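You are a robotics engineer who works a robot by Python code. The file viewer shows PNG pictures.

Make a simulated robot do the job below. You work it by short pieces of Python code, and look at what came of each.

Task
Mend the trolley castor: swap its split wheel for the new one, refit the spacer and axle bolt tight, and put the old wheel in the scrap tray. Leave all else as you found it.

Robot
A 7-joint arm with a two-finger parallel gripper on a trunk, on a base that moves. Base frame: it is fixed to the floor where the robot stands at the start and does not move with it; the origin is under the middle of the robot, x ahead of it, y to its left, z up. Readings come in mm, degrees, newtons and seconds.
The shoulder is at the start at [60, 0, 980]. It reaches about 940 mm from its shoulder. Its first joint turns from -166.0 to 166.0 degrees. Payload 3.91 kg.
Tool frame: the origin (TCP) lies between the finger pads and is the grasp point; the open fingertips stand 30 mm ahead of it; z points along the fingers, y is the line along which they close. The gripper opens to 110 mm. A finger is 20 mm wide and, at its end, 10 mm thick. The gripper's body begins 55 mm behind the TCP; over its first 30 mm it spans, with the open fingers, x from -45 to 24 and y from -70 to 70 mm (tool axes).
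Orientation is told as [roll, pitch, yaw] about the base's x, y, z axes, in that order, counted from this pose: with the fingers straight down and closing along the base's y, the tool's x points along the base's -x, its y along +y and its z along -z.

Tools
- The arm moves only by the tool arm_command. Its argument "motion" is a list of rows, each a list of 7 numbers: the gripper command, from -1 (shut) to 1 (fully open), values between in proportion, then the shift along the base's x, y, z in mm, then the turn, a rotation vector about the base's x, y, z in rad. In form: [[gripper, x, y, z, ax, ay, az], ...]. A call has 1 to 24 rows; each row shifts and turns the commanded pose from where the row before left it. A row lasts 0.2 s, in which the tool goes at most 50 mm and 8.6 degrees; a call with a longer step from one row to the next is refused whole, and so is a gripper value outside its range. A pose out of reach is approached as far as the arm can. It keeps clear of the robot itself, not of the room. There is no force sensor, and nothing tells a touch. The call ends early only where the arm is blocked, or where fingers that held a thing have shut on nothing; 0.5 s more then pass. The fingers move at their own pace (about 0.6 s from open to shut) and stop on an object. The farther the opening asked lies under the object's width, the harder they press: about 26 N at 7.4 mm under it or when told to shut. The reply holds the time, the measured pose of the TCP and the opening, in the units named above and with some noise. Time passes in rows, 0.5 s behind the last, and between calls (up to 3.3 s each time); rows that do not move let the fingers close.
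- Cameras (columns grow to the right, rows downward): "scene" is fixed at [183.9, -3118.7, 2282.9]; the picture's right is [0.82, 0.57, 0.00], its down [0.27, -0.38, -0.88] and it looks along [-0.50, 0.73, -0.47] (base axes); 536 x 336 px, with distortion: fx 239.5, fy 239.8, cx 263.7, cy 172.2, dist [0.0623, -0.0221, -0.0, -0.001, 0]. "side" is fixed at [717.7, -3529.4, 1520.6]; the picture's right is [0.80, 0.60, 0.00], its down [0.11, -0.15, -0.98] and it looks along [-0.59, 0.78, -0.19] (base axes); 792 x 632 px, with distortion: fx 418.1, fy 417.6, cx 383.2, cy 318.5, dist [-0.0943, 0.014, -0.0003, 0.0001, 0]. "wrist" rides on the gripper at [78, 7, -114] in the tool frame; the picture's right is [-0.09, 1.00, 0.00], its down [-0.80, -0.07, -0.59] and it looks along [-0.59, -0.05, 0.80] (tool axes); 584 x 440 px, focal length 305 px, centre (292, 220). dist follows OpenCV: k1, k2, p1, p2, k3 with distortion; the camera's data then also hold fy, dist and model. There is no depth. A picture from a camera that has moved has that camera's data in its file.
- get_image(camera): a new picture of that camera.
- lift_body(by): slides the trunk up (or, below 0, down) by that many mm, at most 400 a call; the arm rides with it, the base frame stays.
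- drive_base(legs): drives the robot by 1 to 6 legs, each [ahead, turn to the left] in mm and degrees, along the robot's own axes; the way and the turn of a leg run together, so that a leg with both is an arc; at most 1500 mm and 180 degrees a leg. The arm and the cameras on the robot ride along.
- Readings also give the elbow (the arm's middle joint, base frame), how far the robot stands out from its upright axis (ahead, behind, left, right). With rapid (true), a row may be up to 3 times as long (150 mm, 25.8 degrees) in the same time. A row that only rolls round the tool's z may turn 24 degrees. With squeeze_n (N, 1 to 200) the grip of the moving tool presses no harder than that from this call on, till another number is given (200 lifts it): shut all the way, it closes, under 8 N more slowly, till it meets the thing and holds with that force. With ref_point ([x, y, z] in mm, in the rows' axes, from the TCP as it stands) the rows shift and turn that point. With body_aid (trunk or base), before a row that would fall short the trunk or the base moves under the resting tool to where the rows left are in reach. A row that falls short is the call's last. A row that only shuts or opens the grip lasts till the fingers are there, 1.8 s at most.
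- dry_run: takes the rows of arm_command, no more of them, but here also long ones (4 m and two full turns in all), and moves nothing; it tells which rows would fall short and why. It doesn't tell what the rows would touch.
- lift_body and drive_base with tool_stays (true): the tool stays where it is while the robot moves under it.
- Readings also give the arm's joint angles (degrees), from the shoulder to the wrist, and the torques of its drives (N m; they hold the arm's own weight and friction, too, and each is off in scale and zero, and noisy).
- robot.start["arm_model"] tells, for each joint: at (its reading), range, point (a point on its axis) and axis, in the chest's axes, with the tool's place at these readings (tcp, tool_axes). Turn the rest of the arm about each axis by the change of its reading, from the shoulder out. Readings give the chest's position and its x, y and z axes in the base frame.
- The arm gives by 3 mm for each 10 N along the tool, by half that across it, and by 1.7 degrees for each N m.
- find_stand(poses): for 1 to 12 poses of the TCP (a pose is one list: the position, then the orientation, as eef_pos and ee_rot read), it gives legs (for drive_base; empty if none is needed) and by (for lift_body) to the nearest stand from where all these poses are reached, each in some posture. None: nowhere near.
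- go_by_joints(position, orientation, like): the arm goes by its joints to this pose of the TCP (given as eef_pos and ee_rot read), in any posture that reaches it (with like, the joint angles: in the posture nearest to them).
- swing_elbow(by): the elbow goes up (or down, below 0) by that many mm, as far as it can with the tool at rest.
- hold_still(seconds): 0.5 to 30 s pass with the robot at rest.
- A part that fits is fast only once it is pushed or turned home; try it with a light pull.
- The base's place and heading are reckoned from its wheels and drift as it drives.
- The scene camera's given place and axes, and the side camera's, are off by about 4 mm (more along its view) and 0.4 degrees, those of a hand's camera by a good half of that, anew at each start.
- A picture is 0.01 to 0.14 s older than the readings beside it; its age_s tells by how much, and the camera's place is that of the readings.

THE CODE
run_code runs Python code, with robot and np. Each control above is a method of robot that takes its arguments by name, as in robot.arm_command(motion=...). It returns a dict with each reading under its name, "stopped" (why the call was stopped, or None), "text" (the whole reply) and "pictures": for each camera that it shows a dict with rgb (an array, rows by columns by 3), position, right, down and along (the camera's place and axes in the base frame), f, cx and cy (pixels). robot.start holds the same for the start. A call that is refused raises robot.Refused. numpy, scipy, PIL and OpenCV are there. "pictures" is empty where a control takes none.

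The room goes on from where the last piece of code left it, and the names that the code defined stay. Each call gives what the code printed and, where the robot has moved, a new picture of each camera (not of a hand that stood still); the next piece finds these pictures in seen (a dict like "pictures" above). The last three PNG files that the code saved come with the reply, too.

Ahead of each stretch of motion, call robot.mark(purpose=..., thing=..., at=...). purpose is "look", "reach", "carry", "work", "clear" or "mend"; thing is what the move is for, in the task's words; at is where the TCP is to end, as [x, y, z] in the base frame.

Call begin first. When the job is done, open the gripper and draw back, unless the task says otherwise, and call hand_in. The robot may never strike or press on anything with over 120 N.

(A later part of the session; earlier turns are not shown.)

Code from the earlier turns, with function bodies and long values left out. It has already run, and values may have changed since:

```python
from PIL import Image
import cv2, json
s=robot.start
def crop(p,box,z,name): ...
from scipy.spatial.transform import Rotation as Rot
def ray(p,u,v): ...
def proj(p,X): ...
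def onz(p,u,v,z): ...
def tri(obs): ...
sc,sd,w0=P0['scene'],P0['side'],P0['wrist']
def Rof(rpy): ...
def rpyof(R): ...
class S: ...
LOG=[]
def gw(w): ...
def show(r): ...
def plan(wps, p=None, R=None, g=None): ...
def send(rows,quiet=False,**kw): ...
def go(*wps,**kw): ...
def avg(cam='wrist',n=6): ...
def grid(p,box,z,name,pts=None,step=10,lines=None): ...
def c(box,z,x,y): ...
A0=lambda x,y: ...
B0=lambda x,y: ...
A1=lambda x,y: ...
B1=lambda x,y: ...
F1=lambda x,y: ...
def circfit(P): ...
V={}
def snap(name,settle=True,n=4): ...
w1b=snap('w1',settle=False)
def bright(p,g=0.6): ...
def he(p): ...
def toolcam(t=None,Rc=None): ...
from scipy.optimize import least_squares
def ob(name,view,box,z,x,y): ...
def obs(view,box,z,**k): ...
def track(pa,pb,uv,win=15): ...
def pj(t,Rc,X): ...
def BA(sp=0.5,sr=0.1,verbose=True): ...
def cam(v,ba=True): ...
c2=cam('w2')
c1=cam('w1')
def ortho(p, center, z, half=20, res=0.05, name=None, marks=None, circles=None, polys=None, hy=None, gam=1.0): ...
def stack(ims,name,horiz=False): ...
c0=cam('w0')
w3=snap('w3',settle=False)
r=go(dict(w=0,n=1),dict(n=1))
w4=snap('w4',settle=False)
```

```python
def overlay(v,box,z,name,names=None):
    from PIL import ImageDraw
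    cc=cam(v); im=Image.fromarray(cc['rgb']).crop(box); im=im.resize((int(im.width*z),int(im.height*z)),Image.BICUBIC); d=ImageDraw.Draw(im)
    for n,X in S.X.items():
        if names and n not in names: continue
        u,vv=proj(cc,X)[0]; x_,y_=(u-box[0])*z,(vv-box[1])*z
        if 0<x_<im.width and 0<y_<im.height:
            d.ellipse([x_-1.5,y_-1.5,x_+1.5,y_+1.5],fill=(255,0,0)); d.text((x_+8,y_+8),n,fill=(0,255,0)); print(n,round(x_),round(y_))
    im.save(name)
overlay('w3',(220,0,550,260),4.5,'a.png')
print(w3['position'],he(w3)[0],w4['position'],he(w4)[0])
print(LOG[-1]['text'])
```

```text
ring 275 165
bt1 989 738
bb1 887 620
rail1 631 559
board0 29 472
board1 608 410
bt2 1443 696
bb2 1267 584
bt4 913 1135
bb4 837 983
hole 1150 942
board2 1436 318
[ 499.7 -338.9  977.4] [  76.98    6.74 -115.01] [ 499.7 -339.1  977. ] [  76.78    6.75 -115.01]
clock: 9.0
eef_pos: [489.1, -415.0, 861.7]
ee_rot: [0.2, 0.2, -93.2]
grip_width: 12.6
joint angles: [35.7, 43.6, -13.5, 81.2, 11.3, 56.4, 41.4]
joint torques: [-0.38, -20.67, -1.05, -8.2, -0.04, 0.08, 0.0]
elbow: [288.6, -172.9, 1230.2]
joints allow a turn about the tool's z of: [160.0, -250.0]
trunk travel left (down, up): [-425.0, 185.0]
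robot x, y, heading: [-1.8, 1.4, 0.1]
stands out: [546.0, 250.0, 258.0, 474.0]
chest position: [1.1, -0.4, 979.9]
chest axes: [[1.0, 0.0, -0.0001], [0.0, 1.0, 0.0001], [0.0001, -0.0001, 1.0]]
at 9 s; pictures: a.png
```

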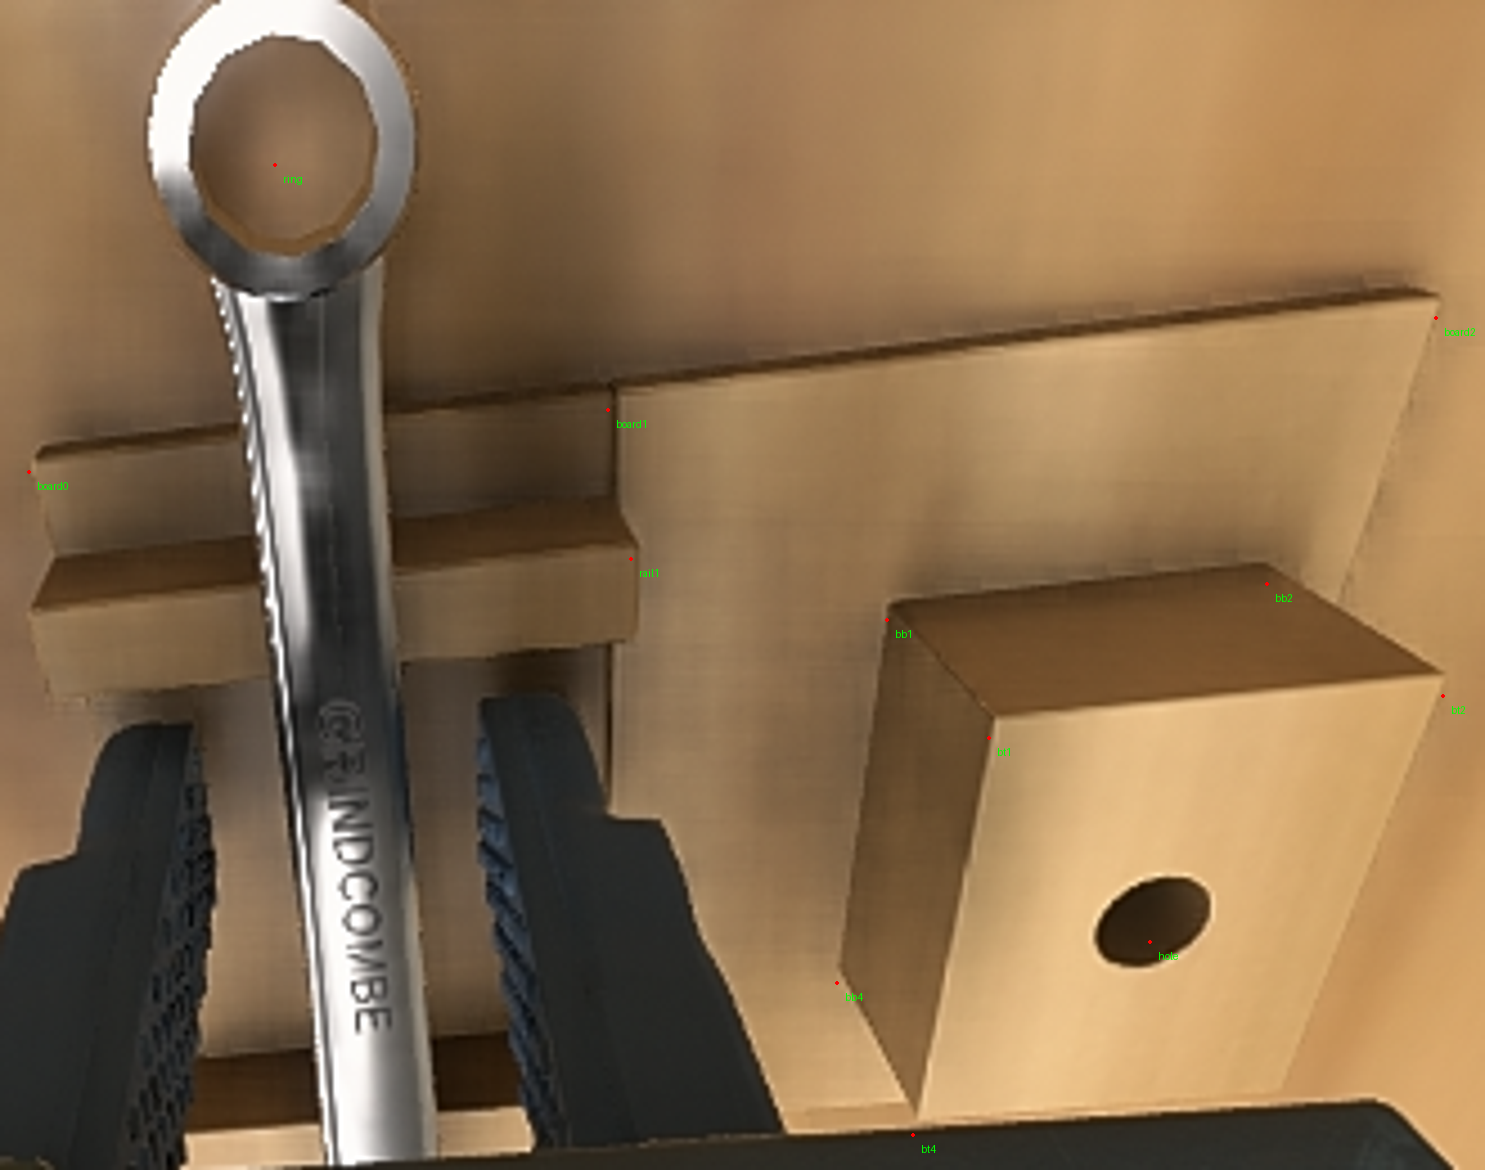

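```python
obs('w3',(220,0),4.5,ring=(283,149),bt1=(995,717),bb1=(889,604),bt2=(1443,673),bb2=(1266,562),bt4=(918,1118),bb4=(840,967),hole=(1153,922),rail1=(638,543),board1=(614,389),board2=(1438,296),board0=(36,459))
CM={'w0':([334.7,-239.8,1065.2],[0,0,0]),'w1':([560,-240,1065],[0,0,0]),'w2':([487,-412,925],[0,0,-92.3]),'w3':([489,-417.5,863.5],[0,0,-93.2]),'w4':([489,-417.5,863.5],[0,0,-93.2])}
for k,(a,b) in CM.items():
    V[k]['meas']=V[k]['eef'];V[k]['mrot']=V[k]['rot'];V[k]['cmd']=np.array(a,float);V[k]['crot']=np.array(b,float)
print('measured'); BA(1.0,0.15,False)
for k in S.cams: print(k,(S.cams[k][0]-S.cams[k][1]@S.Rc.T@S.t),V[k]['meas'],V[k]['cmd'])
for k in CM: V[k]['eef']=V[k]['cmd'];V[k]['rot']=V[k]['crot']
print('cmd'); BA(1.0,0.15)
AM=s['arm_model']
def fk(q):
    R=np.eye(3);t=np.zeros(3)
    for i in range(7):
        a=np.array(AM['axis'][i]);a=a/np.linalg.norm(a);p=np.array(AM['point'][i]);Ri=Rot.from_rotvec(a*np.radians(q[i]-AM['at'][i])).as_matrix()
        t=t+R@(p-Ri@p);R=R@Ri
    return R@np.array(AM['tcp'])+t, R@np.array(AM['tool_axes']).T
for k in ('w1','w2','w3','w4'):
    p,R=fk(V[k]['q']); print(k,p+[-0.3,-0.3,980],rpyof(R))
```

```text
measured
t [  74.15    4.04 -109.28] rot [-0.08  0.03 -0.11] fing [ 9.77  0.96 29.8 ] sd [0.49 0.46 0.87 0.14 0.16 0.1  0.08 0.16 0.7 ] cost 23.86239501724645
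w0 [ 334.53 -240.31 1065.7 ] [ 334.7 -239.8 1065.2] [ 334.7 -239.8 1065.2]
w1 [ 558.5  -239.84 1064.71] [ 558.2 -240.7 1065.4] [ 560. -240. 1065.]
w2 [ 486.61 -410.81  925.6 ] [ 486.2 -411.   926.2] [ 487. -412.  925.]
w3 [ 488.57 -415.51  862.9 ] [ 489.1 -415.   862.1] [ 489.  -417.5  863.5]
cmd
t [  74.14    4.51 -109.51] rot [ 0.07  0.07 -0.04] fing [ 9.78  1.03 29.8 ] sd [0.49 0.46 0.87 0.14 0.16 0.1  0.08 0.17 0.7 ] cost 24.230296092669683
fing res [[0.0, 0.0], [0.2, -0.0], [0.2, -0.1], [-0.2, 0.0], [-0.2, 0.1], [0.0, 0.0]]
w0 [ 0.   -0.64  0.8  -0.08 -0.02  0.11]
w1 [-0.3  -0.05 -0.58  0.01  0.05 -0.06]
w2 [0.24 0.03 0.49 0.06 0.05 0.03]
w3 [ 0.06  0.67 -0.7  -0.07 -0.13 -0.15]
screw [ 556.91 -231.61  833.21] [1.   0.73 2.15] [[-0.2, 0.0], [0.1, -0.0]]
pcorner [ 541.98 -244.78  832.13] [0.91 0.71 2.07] [[0.0, -0.0], [-0.0, 0.0]]
crack1 [ 503.9  -168.24  911.63] [0.82 0.8  1.76] [[0.0, 0.0], [-0.0, -0.0]]
crack2 [ 500.56 -142.04  911.34] [0.85 0.91 1.82] [[0.1, 0.0], [-0.1, -0.0]]
ring [ 493.18 -352.85  848.91] [0.63 0.7  1.56] [[-0.7, -0.2], [-0.1, 0.5], [-0.2, 0.0], [0.0, -0.2]]
bt1 [ 550.9  -406.04  855.78] [0.81 0.96 1.68] [[0.1, 0.0], [-0.1, 0.0], [0.2, -0.1], [-0.2, 0.1]]
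bb1 [ 551.1  -406.34  826.39] [0.84 0.99 1.91] [[0.3, -0.2], [-0.2, -0.3], [0.0, 0.3], [0.2, -0.2]]
rail1 [ 521.11 -390.13  841.48] [0.7  0.88 1.77] [[0.0, 0.2], [0.2, -0.2], [0.3, 0.4], [-0.2, -0.2]]
board0 [ 462.23 -378.46  823.87] [0.63 0.76 1.61] [[-0.4, 0.0], [-0.0, 0.0], [0.0, -0.1]]
board1 [ 521.46 -379.66  827.54] [0.7  0.82 1.79] [[0.4, 0.1], [0.3, -0.1], [0.2, -0.2], [-0.1, 0.5]]
bt2 [ 590.   -407.23  856.26] [0.97 0.98 1.62] [[0.1, -0.0], [-0.0, 0.1], [0.0, -0.0]]
bb2 [ 589.95 -407.12  827.66] [1.07 1.04 1.9 ] [[0.1, 0.3], [-0.3, -0.2], [0.1, 0.2]]
bt4 [ 549.04 -454.81  856.48] [0.83 1.37 1.82] [[-0.1, -0.1], [-0.1, 0.0], [0.1, -0.1]]
bb4 [ 549.2  -454.8   827.17] [0.91 1.59 2.31] [[-0.1, 0.1], [-0.2, 0.0], [0.1, -0.1]]
hole [ 570.13 -431.72  855.74] [0.91 1.15 1.72] [[-0.1, 0.1], [-0.1, -0.0], [0.0, -0.0]]
board2 [ 600.66 -383.01  826.08] [1.07 0.9  1.81] [[0.2, -0.2], [0.1, -0.1], [-0.0, 0.2]]
w1 [ 559.2  -239.65 1064.18] [-0.02 -0.02  0.02]
w2 [ 486.85 -411.79  925.31] [  0.01   0.23 -92.2 ]
w3 [ 489.46 -416.07  863.68] [  0.25  -0.03 -93.26]
w4 [ 488.57 -416.7   862.65] [  0.17   0.02 -93.26]
at 9 s; pictures: none, as the robot has not moved
```

```python
CH=np.array([-0.3,-0.3,980.])
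def fuse(p,usecmd=True):
    f,R=fk(p['q']); f=f+CH
    if usecmd:
        p['eef']=0.25*p['meas']+0.5*f+0.25*p['cmd']; p['rot']=rpyof(Rot.from_matrix([R,Rof(p['mrot']),Rof(p['crot'])]).mean([.45,.35,.2]).as_matrix())
    else:
        p['eef']=0.3*p['meas']+0.7*f; p['rot']=rpyof(Rot.from_matrix([R,Rof(p['mrot'])]).mean().as_matrix())
w0['q']=AM['at']
for k in CM: fuse(V[k])
def snap(name,settle=False,n=4,usecmd=True):
    r=robot.hold_still(seconds=0.5) if settle else S.last
    S.last=r
    p=avg('wrist',n); p['meas']=np.array(r['eef_pos']); p['mrot']=np.array(r['ee_rot']); p['w']=r['grip_width']; p['q']=r['joint angles']; p['cmd']=S.p.copy(); p['crot']=rpyof(S.R)
    fuse(p,usecmd); V[name]=p
    if settle: show(r)
    return p
def show(r):
    f,R=fk(r['joint angles'])
    print('t',r['clock'],'pos',r['eef_pos'],'rot',r['ee_rot'],'w',r['grip_width'],'stop',r['stopped'],'chest',r['chest position'])
    print('  q',r['joint angles'],'tau',r['joint torques'])
    print('  cmd',S.p.round(1),rpyof(S.R).round(1),'fk',(f+CH).round(1),rpyof(R).round(1))
BA(0.5,0.1,False); print(S.X['ring'],S.X['crack1'],S.X['hole'],V['w4']['eef'])
c4=cam('w4'); zr=S.X['ring'][2]
pts=[onz(c4,200+(x-800)/4,y/4,zr) for x,y in [(1007,125),(1243,120),(1125,265),(1040,225),(1215,218),(1035,40),(1205,35)]]
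cc,rr,e=circfit(pts); print(cc,rr,e)
RING=Rof(V['w4']['rot']).T@(np.r_[cc,zr]-V['w4']['eef']); print('ring top in tool',RING)
BOLT=np.array([539.3,-150.6,931.])
def tcp_for(pt_world,pt_tool,rpy): return np.array(pt_world)-Rof(rpy)@np.array(pt_tool)
hov=tcp_for(BOLT+[0,0,24],RING+[-4,24,0],[0,0,-148]); print(hov, tcp_for(BOLT,RING,[0,0,-148]))
rows=plan([dict(p=S.p+[0,0,25]),dict(p=[488,-370,950],rpy=[0,0,-105]),dict(p=hov,rpy=[0,0,-148])])
print(robot.dry_run(motion=rows)['text'])
robot.mark(purpose='carry',thing='spanner to the axle bolt',at=hov.round(1).tolist())
r=send(rows)
w5=snap('w5')
crop(w5,(100,0,500,270),3.5,'a.png')
```

```text
t [  74.27    4.38 -109.34] rot [ 0.03  0.   -0.05] fing [ 9.78  1.   29.8 ] sd [0.43 0.35 0.83 0.11 0.12 0.08 0.08 0.16 0.7 ] cost 23.69130542883915
[ 493.02 -352.23  849.39] [ 503.46 -168.16  912.49] [ 569.86 -430.87  856.3 ] [ 488.81 -416.48  862.62]
[ 492.11 -352.77] 10.085542024519539 0.10719190872657981
ring top in tool [63.78 -0.33 13.32]
[ 476.06 -162.2   968.32] [ 485.39 -184.67  944.32]
every row is in reach
t 11.3 pos [478.1, -161.7, 967.9] rot [-0.3, -0.1, -148.2] w 12.6 stop None chest [1.3, -0.5, 979.8]
  q [-0.7, 16.8, -26.0, 108.4, 8.7, 56.9, 119.0] tau [-0.74, -13.02, -0.31, -8.24, 0.02, 0.14, 0.01]
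  cmd [ 476.1 -162.2  968.3] [   0.    0. -148.] fk [ 477.9 -162.4  968.2] [  -0.2   -0.1 -148.1]
at 11 s; pictures: scene, wrist, side, a.png
```

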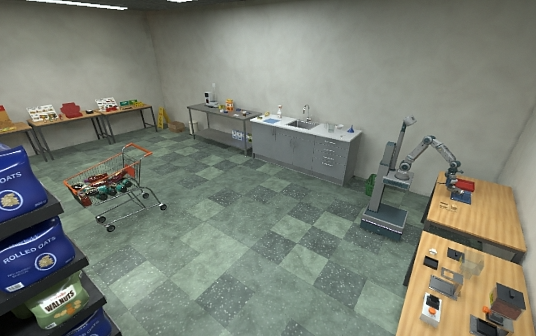

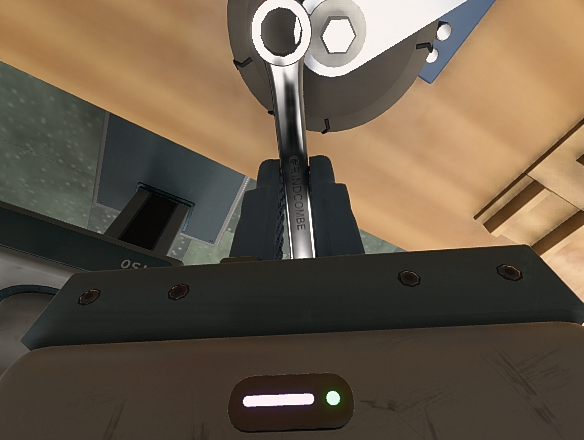

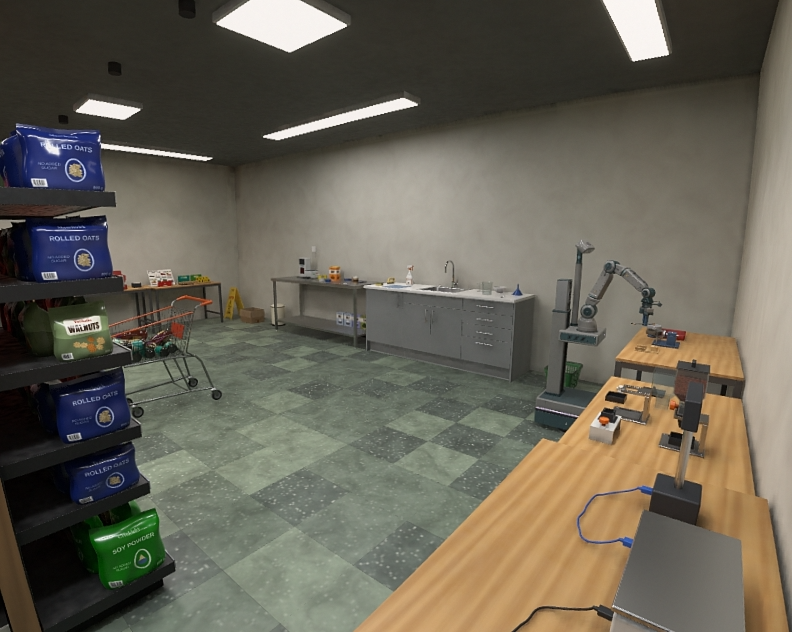

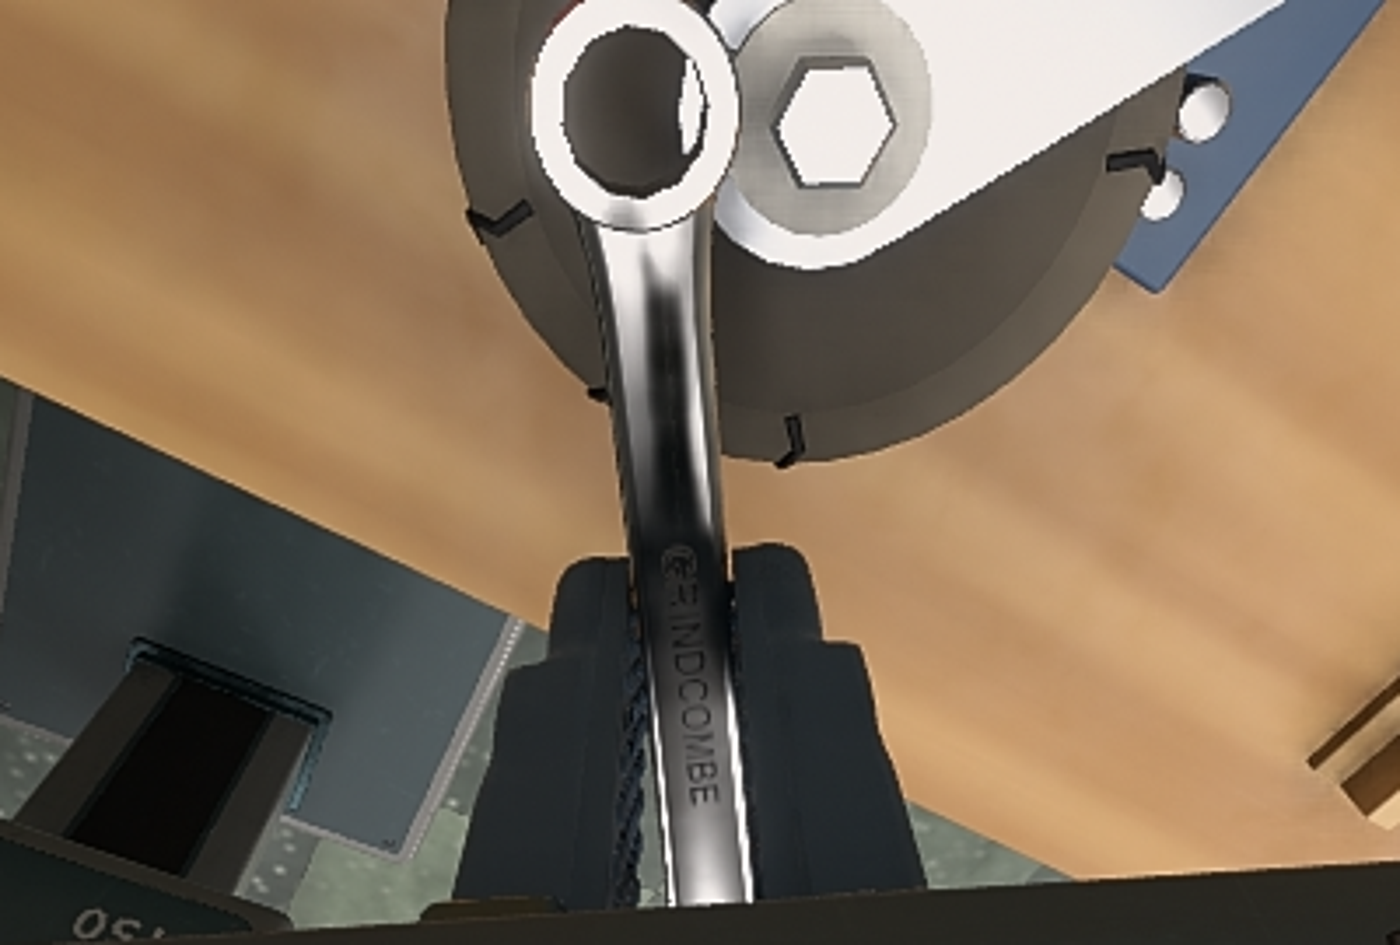

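```python
overlay('w5',(225,0,465,145),6,'a.png')
crop(w1b,(325,0,475,120),9,'b.png')
c5=cam('w5')
ortho(c5,(539,-150),931,half=20,res=0.05,name='c.png')
```

```text
screw 1247 338
pcorner 1241 509
crack1 617 714
crack2 340 612
at 11 s; pictures: a.png, b.png, c.png
```

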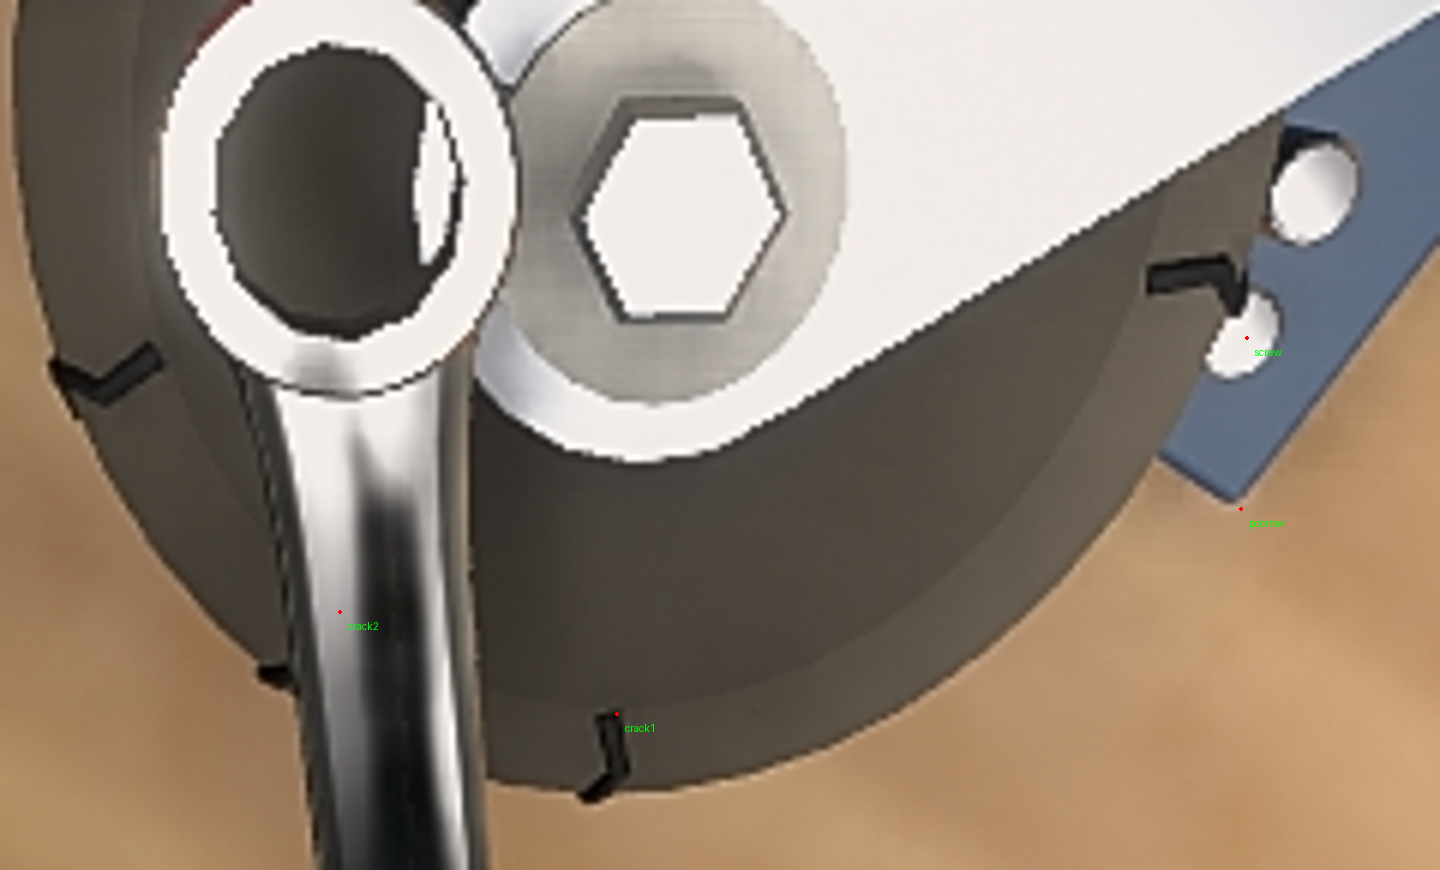

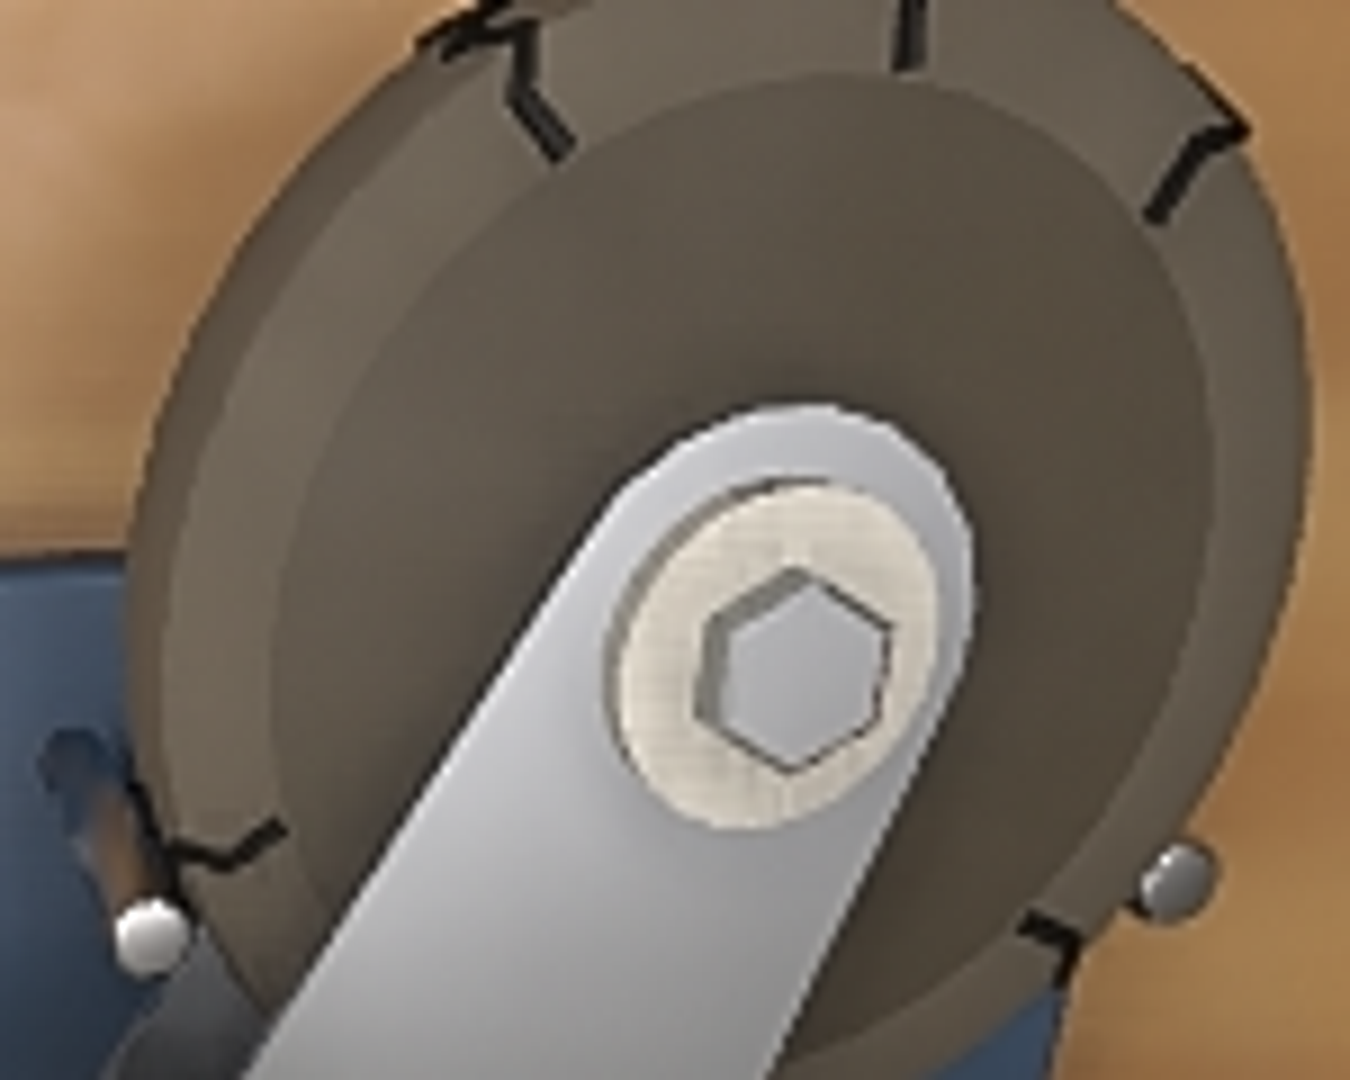

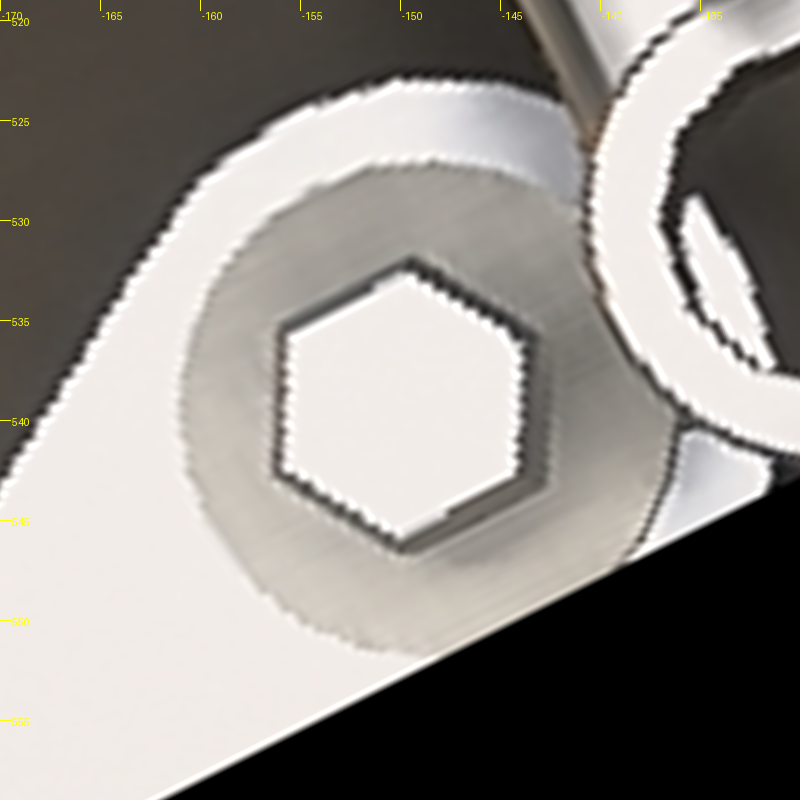

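```python
obs('w5',(225,0),6,crack1=(607,713),crack3=(157,351),crack4=(1148,280),pin1=(1314,191),screw=(1241,335),pcorner=(1233,505),hex=(681,219))
obs('w1',(325,0),9,crack3=(1152,220),crack4=(282,824),pin1=(153,937),hex=(806,679))
from scipy.ndimage import map_coordinates
def sample(cc,P,ch=None):
    g=cc['rgb'].astype(float); g=g.mean(2) if ch is None else g@np.array(ch)
    uv=pj(cc['position'],np.stack([cc['right'],cc['down'],cc['along']],1),P.reshape(-1,3))-0.5
    return map_coordinates(g,[uv[:,1],uv[:,0]],order=1,cval=np.nan).reshape(P.shape[:-1])
def edges(cc,ctr,z,r0,r1,sign,angs=None,ch=None,dr=0.05,k=6):
    angs=np.radians(np.arange(0,360,3) if angs is None else np.array(angs)); rs=np.arange(r0,r1,dr)
    P=np.stack([ctr[0]+np.outer(np.cos(angs),rs),ctr[1]+np.outer(np.sin(angs),rs),np.full((len(angs),len(rs)),z)],-1)
    I=sample(cc,P,ch); G=(I[:,k:]-I[:,:-k]); G=np.abs(G) if sign==0 else G*sign
    ok=~np.isnan(G).any(1); G=np.nan_to_num(G); j=G.argmax(1); r=rs[j]+k*dr/2
    out=np.c_[ctr[0]+r*np.cos(angs),ctr[1]+r*np.sin(angs),G.max(1)]
    return out[ok]
def fitcirc(E,r=None):
    c0_,r0,_=circfit(E)
    if r is None:
        so=least_squares(lambda x:np.linalg.norm(E[:,:2]-x[:2],axis=1)-x[2],np.r_[c0_,r0],loss='cauchy',f_scale=0.15); x=so.x
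    else:
        so=least_squares(lambda x:np.linalg.norm(E[:,:2]-x[:2],axis=1)-r,c0_,loss='cauchy',f_scale=0.15); x=np.r_[so.x,r]
    return np.r_[x,np.median(np.abs(so.fun))]
def fitpoly(E,n=6):
    best=None
    for a0 in np.arange(0,360/n,360/n/4):
        def f(x):
            a=np.radians(x[3]+180/n+np.arange(n)*360/n); return ((E[:,:2]-x[:2])@np.stack([np.cos(a),np.sin(a)])).max(1)-x[2]
        c0_,r0,_=circfit(E); so=least_squares(f,np.r_[c0_,r0*0.95,a0],loss='cauchy',f_scale=0.1)
        if best is None or so.cost<best.cost: best=so
    x=best.x.copy(); x[3]=(x[3]+180/n)%(360/n)-180/n
    return np.r_[x,np.median(np.abs(best.fun))]   # cx,cy,apothem,corner angle,res
BA(0.5,0.1)
c5=cam('w5');c1=cam('w1'); H=S.X['hex']
print('hex',fitpoly(edges(c5,H,H[2],5,8,-1)))
print('hex w1',fitpoly(edges(c1,H,H[2],5,8,-1)))
for z in (922,924,926,928):
    print('spacer',z,fitcirc(edges(c5,H,z,11.5,14.5,1,np.arange(160,360,3))),fitcirc(edges(c1,H,z,11,15,-1,ch=[1,0,-1])))
for z in (916,919,922):
    print('fork',z,fitcirc(edges(c5,H,z,15,20,-1,np.arange(155,215,3)),17.5),fitcirc(edges(c1,H,z,15,20,-1,np.arange(80,215,3))))
for z in (910,912,914):
    print('wheel',z,fitcirc(edges(c5,H,z,38,42,1,np.arange(190,290,2),k=12)),fitcirc(edges(c1,H,z,38,42,1,np.arange(20,290,2),k=12)))
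tc=toolcam()
for k in ('w4','w5'):
    tc['rgb']=V[k]['rgb']; print('ring',fitpoly(edges(tc,RING,RING[2],6,8.3,1,ch=[0,0,1]),12))
```

```text
t [  74.4     4.36 -109.47] rot [ 0.02 -0.02 -0.06] fing [ 9.8   1.04 29.8 ] sd [0.39 0.29 0.81 0.09 0.11 0.07 0.08 0.15 0.7 ] cost 25.214190235368026
fing res [[-0.0, 0.1], [0.2, -0.0], [0.1, -0.1], [-0.3, 0.0], [-0.2, 0.1], [0.1, 0.0]]
w0 [-0.07 -0.16  0.25 -0.06 -0.01  0.06]
w1 [-0.09  0.33 -0.1   0.04  0.01 -0.04]
w2 [0.3  0.25 0.1  0.04 0.   0.02]
w3 [-0.31 -0.01 -0.33 -0.02 -0.04 -0.07]
w5 [ 0.17 -0.43  0.07 -0.02  0.   -0.  ]
screw [ 556.69 -231.02  833.97] [0.42 0.4  1.36] [[-0.2, 0.1], [0.1, 0.1], [-0.1, 0.0]]
pcorner [ 541.81 -244.06  832.45] [0.4  0.4  1.34] [[0.1, -0.1], [0.0, 0.0], [0.1, 0.0]]
crack1 [ 503.37 -167.81  912.38] [0.35 0.37 1.05] [[0.1, -0.0], [0.1, -0.1], [0.1, -0.1]]
crack2 [ 500.09 -141.73  912.14] [0.41 0.49 1.22] [[0.1, 0.0], [-0.1, -0.0]]
ring [ 493.02 -352.09  849.27] [0.32 0.38 1.16] [[-0.8, -0.2], [-0.1, 0.5], [-0.2, -0.0], [0.0, -0.1]]
bt1 [ 550.78 -405.25  856.07] [0.5  0.63 1.31] [[0.1, 0.1], [-0.1, 0.0], [0.2, -0.1], [-0.2, 0.1]]
bb1 [ 551.04 -405.53  826.69] [0.53 0.65 1.49] [[0.3, -0.2], [-0.2, -0.3], [0.1, 0.3], [0.1, -0.2]]
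rail1 [ 521.01 -389.34  841.74] [0.38 0.56 1.39] [[0.0, 0.3], [0.2, -0.2], [0.3, 0.4], [-0.2, -0.2]]
board0 [ 462.18 -377.7   824.1 ] [0.36 0.43 1.18] [[-0.5, 0.0], [-0.0, 0.0], [0.0, -0.1]]
board1 [ 521.38 -378.87  827.83] [0.38 0.49 1.38] [[0.4, 0.1], [0.3, -0.2], [0.2, -0.2], [-0.1, 0.5]]
bt2 [ 589.76 -406.3   856.84] [0.63 0.62 1.26] [[0.1, -0.0], [-0.0, 0.1], [0.0, 0.0]]
bb2 [ 589.76 -406.18  828.3 ] [0.74 0.68 1.52] [[0.1, 0.3], [-0.3, -0.2], [0.1, 0.2]]
bt4 [ 548.88 -453.81  857.  ] [0.54 1.02 1.48] [[-0.2, -0.1], [-0.1, 0.0], [0.1, -0.1]]
bb4 [ 549.08 -453.73  827.82] [0.62 1.22 1.93] [[-0.1, 0.1], [-0.2, 0.0], [0.1, -0.1]]
hole [ 569.94 -430.77  856.28] [0.61 0.8  1.38] [[-0.1, 0.1], [-0.1, -0.1], [0.0, -0.0]]
board2 [ 600.46 -382.09  826.72] [0.71 0.53 1.4 ] [[0.2, -0.2], [0.1, -0.1], [-0.0, 0.2]]
crack3 [ 511.94 -120.4   912.1 ] [0.4  0.47 1.23] [[-0.1, 0.0], [-0.1, 0.1]]
crack4 [ 552.13 -188.47  912.16] [0.39 0.38 1.14] [[0.0, -0.0], [0.0, -0.1]]
pin1 [ 563.47 -199.02  904.51] [0.42 0.39 1.17] [[-0.0, 0.0], [-0.0, 0.1]]
hex [ 539.5  -150.13  932.27] [0.38 0.4  1.12] [[0.0, -0.0], [0.0, -0.0]]
hex [ 539.54 -150.08    5.78   -0.7     0.07]
hex w1 [ 539.38 -150.52    6.07    1.56    0.21]
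spacer 922 [ 539.42 -150.39   13.14    0.07] [ 539.95 -149.83   13.74    0.32]
spacer 924 [ 539.49 -150.05   12.99    0.08] [ 539.53 -150.47   13.59    0.34]
spacer 926 [ 539.52 -149.8    12.8     0.07] [ 539.11 -151.23   13.55    0.24]
spacer 928 [ 539.61 -149.48   12.65    0.06] [ 538.83 -151.63   13.19    0.18]
fork 916 [ 538.65 -150.71   17.5     0.09] [ 540.41 -149.12   18.25    0.11]
fork 919 [ 539.07 -150.23   17.5     0.08] [ 539.72 -150.12   18.03    0.07]
fork 922 [ 539.51 -149.69   17.5     0.1 ] [ 539.27 -151.24   17.95    0.09]
wheel 910 [ 539.41 -150.26   40.45    0.08] [ 540.11 -149.45   40.25    0.1 ]
wheel 912 [ 539.55 -149.81   40.16    0.09] [ 539.7  -150.1    39.9     0.11]
wheel 914 [ 539.44 -149.87   39.33    0.1 ] [ 539.23 -150.75   39.64    0.12]
ring [64.22 -0.26  7.17 -0.47  0.06]
ring [64.25 -0.19  7.1  -1.21  0.06]
at 11 s; pictures: none, as the robot has not moved
```

```python
AX=np.array([539.5,-150.1]); ZH=932.3; ZS=924.3; ZF=919.3; ZW=912.1
RING=np.array([64.22,-0.25,13.3])
def truepose(v):
    t,Rc=S.cams[v]; R=Rc@S.Rc.T; return t-R@S.t,R
p5,R5=truepose('w5'); print(p5,rpyof(R5))
off=S.p-p5; print(off)
tgt=tcp_for([*AX,ZH+12],RING,[0,0,-151])
robot.mark(purpose='work',thing='spanner onto the axle bolt',at=(tgt-[0,0,10]).round(1).tolist())
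r=go(dict(p=tgt+off*0.6,rpy=[0,0,-151],n=3))
w6=snap('w6'); c6=cam('w6')
def ringcheck(v,name='a.png',zh=None):
    zh=ZH if zh is None else zh
    p=V[v]; cc=cam(v); R=Rof(p['rot']); tc=toolcam(); tc['rgb']=p['rgb']
    rg=fitpoly(edges(tc,RING,RING[2],6,8.3,0),12); print('ring in tool',rg, fitcirc(edges(tc,RING,RING[2],9.3,11,0)))
    rw=p['eef']+R@RING; print('ring top world',rw,'bottom',p['eef']+R@(RING+[0,0,8.5]))
    hx=fitpoly(edges(cc,AX,zh,4.5,7.3,-1)); print('hex',hx)
    print('spacer',fitcirc(edges(cc,AX,ZS,12.3,14.5,0),13))
    a=ortho(cc,AX,zh,half=20,res=0.055,circles=[(*rw[:2],7.5),(*rw[:2],6.5)],marks=[rw])
    b=ortho(cc,AX,ZS,half=20,res=0.055,circles=[(*rw[:2],13)],marks=[rw])
    stack([a,b],name,True)
    return rw,hx
rw,hx=ringcheck('w6')
```

```text
[ 477.66 -162.58  968.22] [  -0.16   -0.1  -148.13]
[-1.6   0.38  0.1 ]
t 12.2 pos [484.2, -179.7, 958.4] rot [0.0, -0.1, -150.8] w 12.6 stop None chest [1.1, -0.3, 979.9]
  q [1.2, 19.2, -26.6, 107.0, 10.2, 56.0, 118.5] tau [-0.06, -14.31, -1.23, -7.74, -0.06, 0.0, -0.05]
  cmd [ 482.5 -181.2  957.7] [   0.    0. -151.] fk [ 483.4 -181.3  958.6] [   0.1    0.  -150.7]
ring in tool [64.23 -0.19  7.07 -1.49  0.08] [64.24 -0.2  10.21  0.07]
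ring top world [ 539.32 -149.34  945.  ] bottom [ 539.32 -149.35  936.5 ]
hex [ 539.66 -149.59    5.79   -1.97    0.05]
spacer [ 538.81 -149.7    13.      0.28]
at 12 s; pictures: scene, wrist, side, a.png
```

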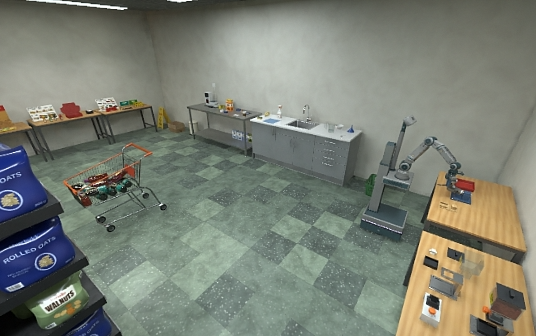

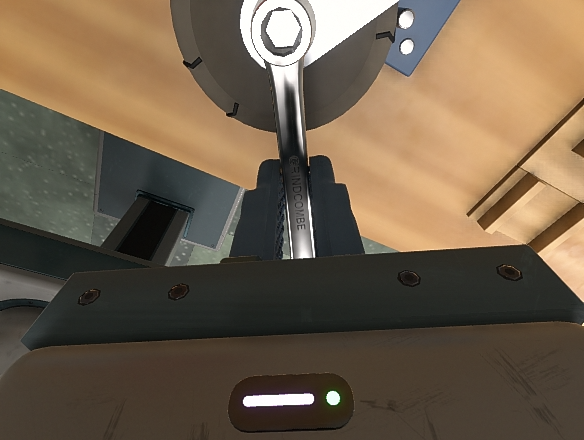

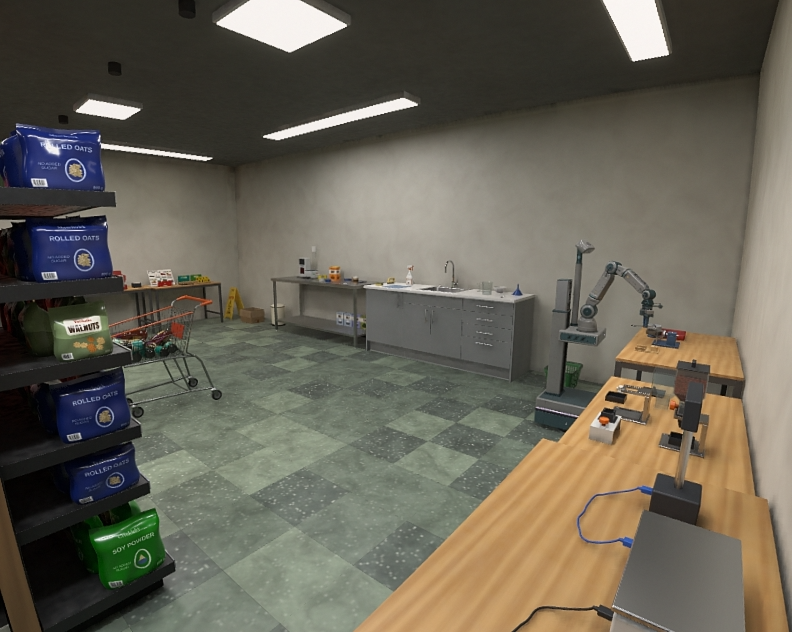

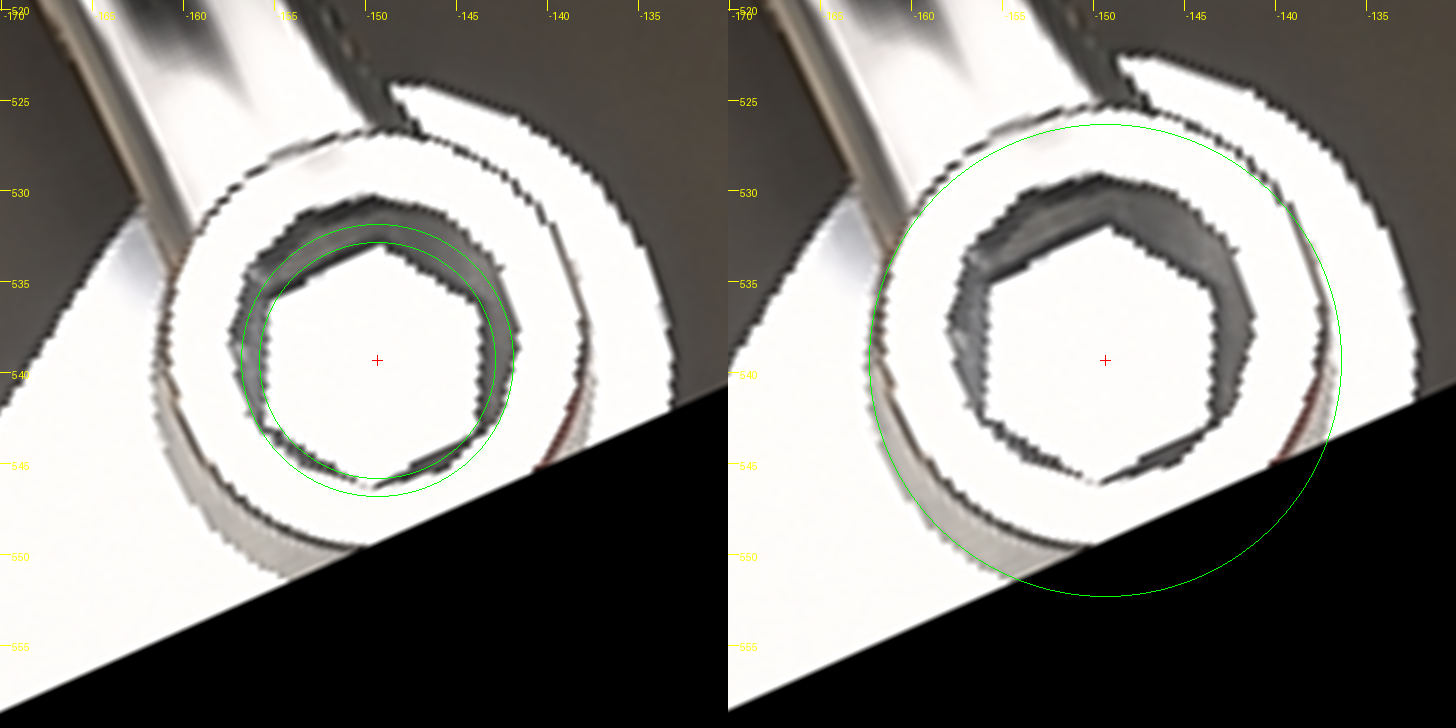

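```python
def ringcmd(): return S.p+S.R@RING
rc=ringcmd()+[0.34,-0.25,0]
r=go(dict(p=tcp_for(rc+[0,0,-2.5],RING,[0,0,-152.3]),rpy=[0,0,-152.3],n=1),dict(p=tcp_for(rc+[0,0,-11],RING,[0,0,-152.3]),n=3))
w7=snap('w7'); rw,hx=ringcheck('w7')
```

```text
t 13.3 pos [483.8, -180.4, 946.3] rot [0.1, 0.2, -152.3] w 12.6 stop None chest [1.3, -0.2, 979.8]
  q [1.1, 20.0, -26.7, 108.1, 10.9, 54.3, 119.5] tau [-0.65, -13.34, -1.94, -7.27, -0.28, 0.16, 0.04]
  cmd [ 482.1 -180.2  946.7] [   0.     0.  -152.3] fk [ 482.5 -180.4  946.9] [   0.1    0.  -152.3]
ring in tool [63.68 -0.16  7.27 -1.41  0.06] [63.84 -0.15 10.46  0.05]
ring top world [ 539.48 -150.27  933.49] bottom [ 539.5  -150.27  924.99]
hex [ 539.66 -150.21    5.75   -2.4     0.06]
spacer [ 539.84 -150.14   13.      0.17]
at 13 s; pictures: scene, wrist, side, a.png
```

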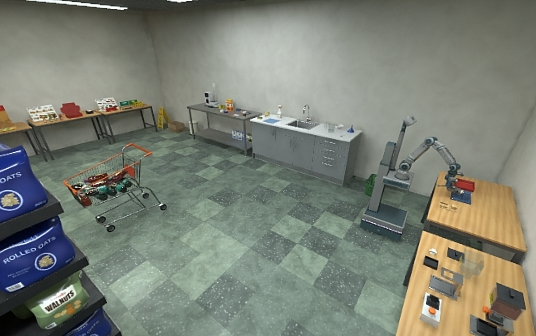

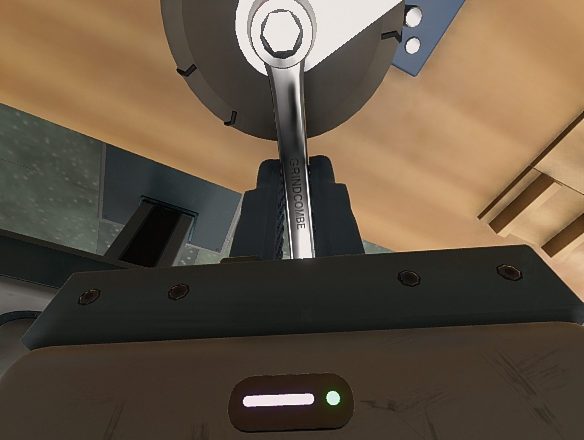

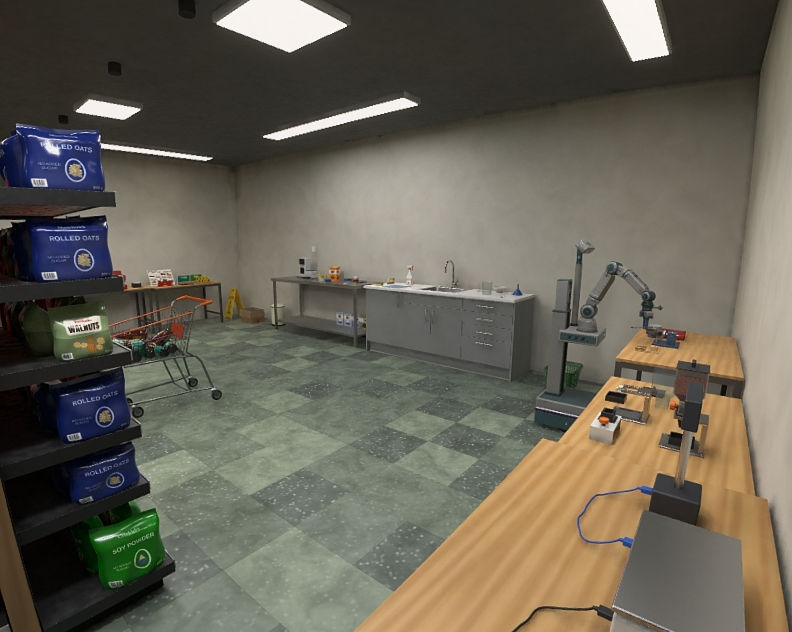

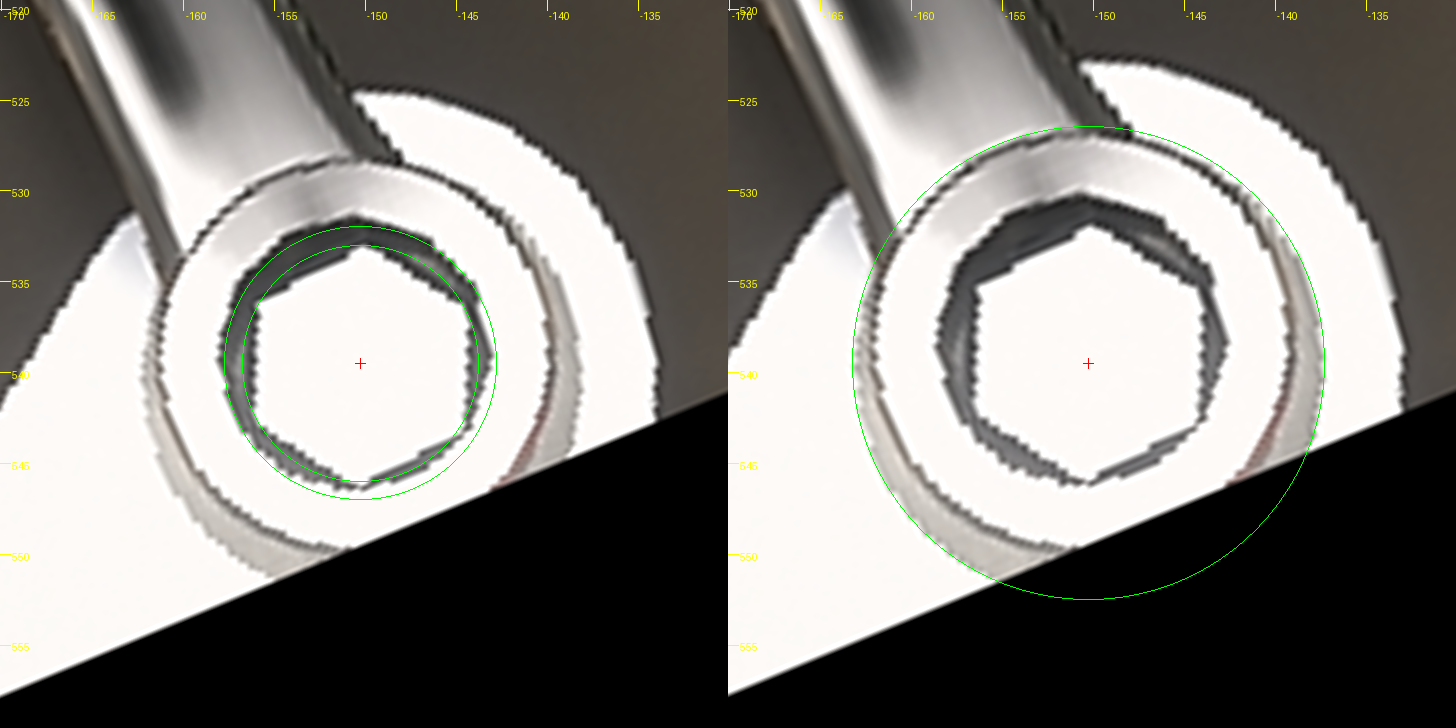

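```python
def arc(deg,step=4,dz=0,pt=None,ctr=None):
    pt=RING if pt is None else pt
    c_=S.p+S.R@pt if ctr is None else ctr; n=int(np.ceil(abs(deg)/step)); w=[]
    for i in range(1,n+1):
        R=Rot.from_euler('z',deg*i/n,degrees=True).as_matrix()@S.R
        w.append(dict(p=c_+[0,0,dz*i/n]-R@pt,R=R,n=1))
    return w
wp=arc(16,4)
robot.mark(purpose='work',thing='loosen the axle bolt with the spanner',at=wp[-1]['p'].round(1).tolist())
r=go(*wp)
w8=snap('w8',usecmd=False); rw,hx=ringcheck('w8')
```

```text
t 14.5 pos [494.9, -193.9, 946.4] rot [0.1, 0.1, -136.1] w 12.6 stop None chest [1.2, -0.3, 979.9]
  q [5.3, 21.7, -23.4, 104.9, 10.4, 55.4, 103.0] tau [-1.13, -13.28, -1.51, -7.41, -0.29, 0.29, -0.01]
  cmd [ 492.6 -194.7  946.7] [   0.     0.  -136.3] fk [ 493.7 -194.2  947.5] [   0.     0.1 -136.2]
ring in tool [63.71  0.22  7.29 -1.47  0.07] [63.91  0.09 10.41  0.06]
ring top world [ 540.18 -149.43  934.  ] bottom [ 540.19 -149.43  925.5 ]
hex [ 540.41 -149.62    5.78   12.13    0.06]
spacer [ 540.12 -149.91   13.      0.13]
at 14 s; pictures: scene, wrist, side, a.png
```

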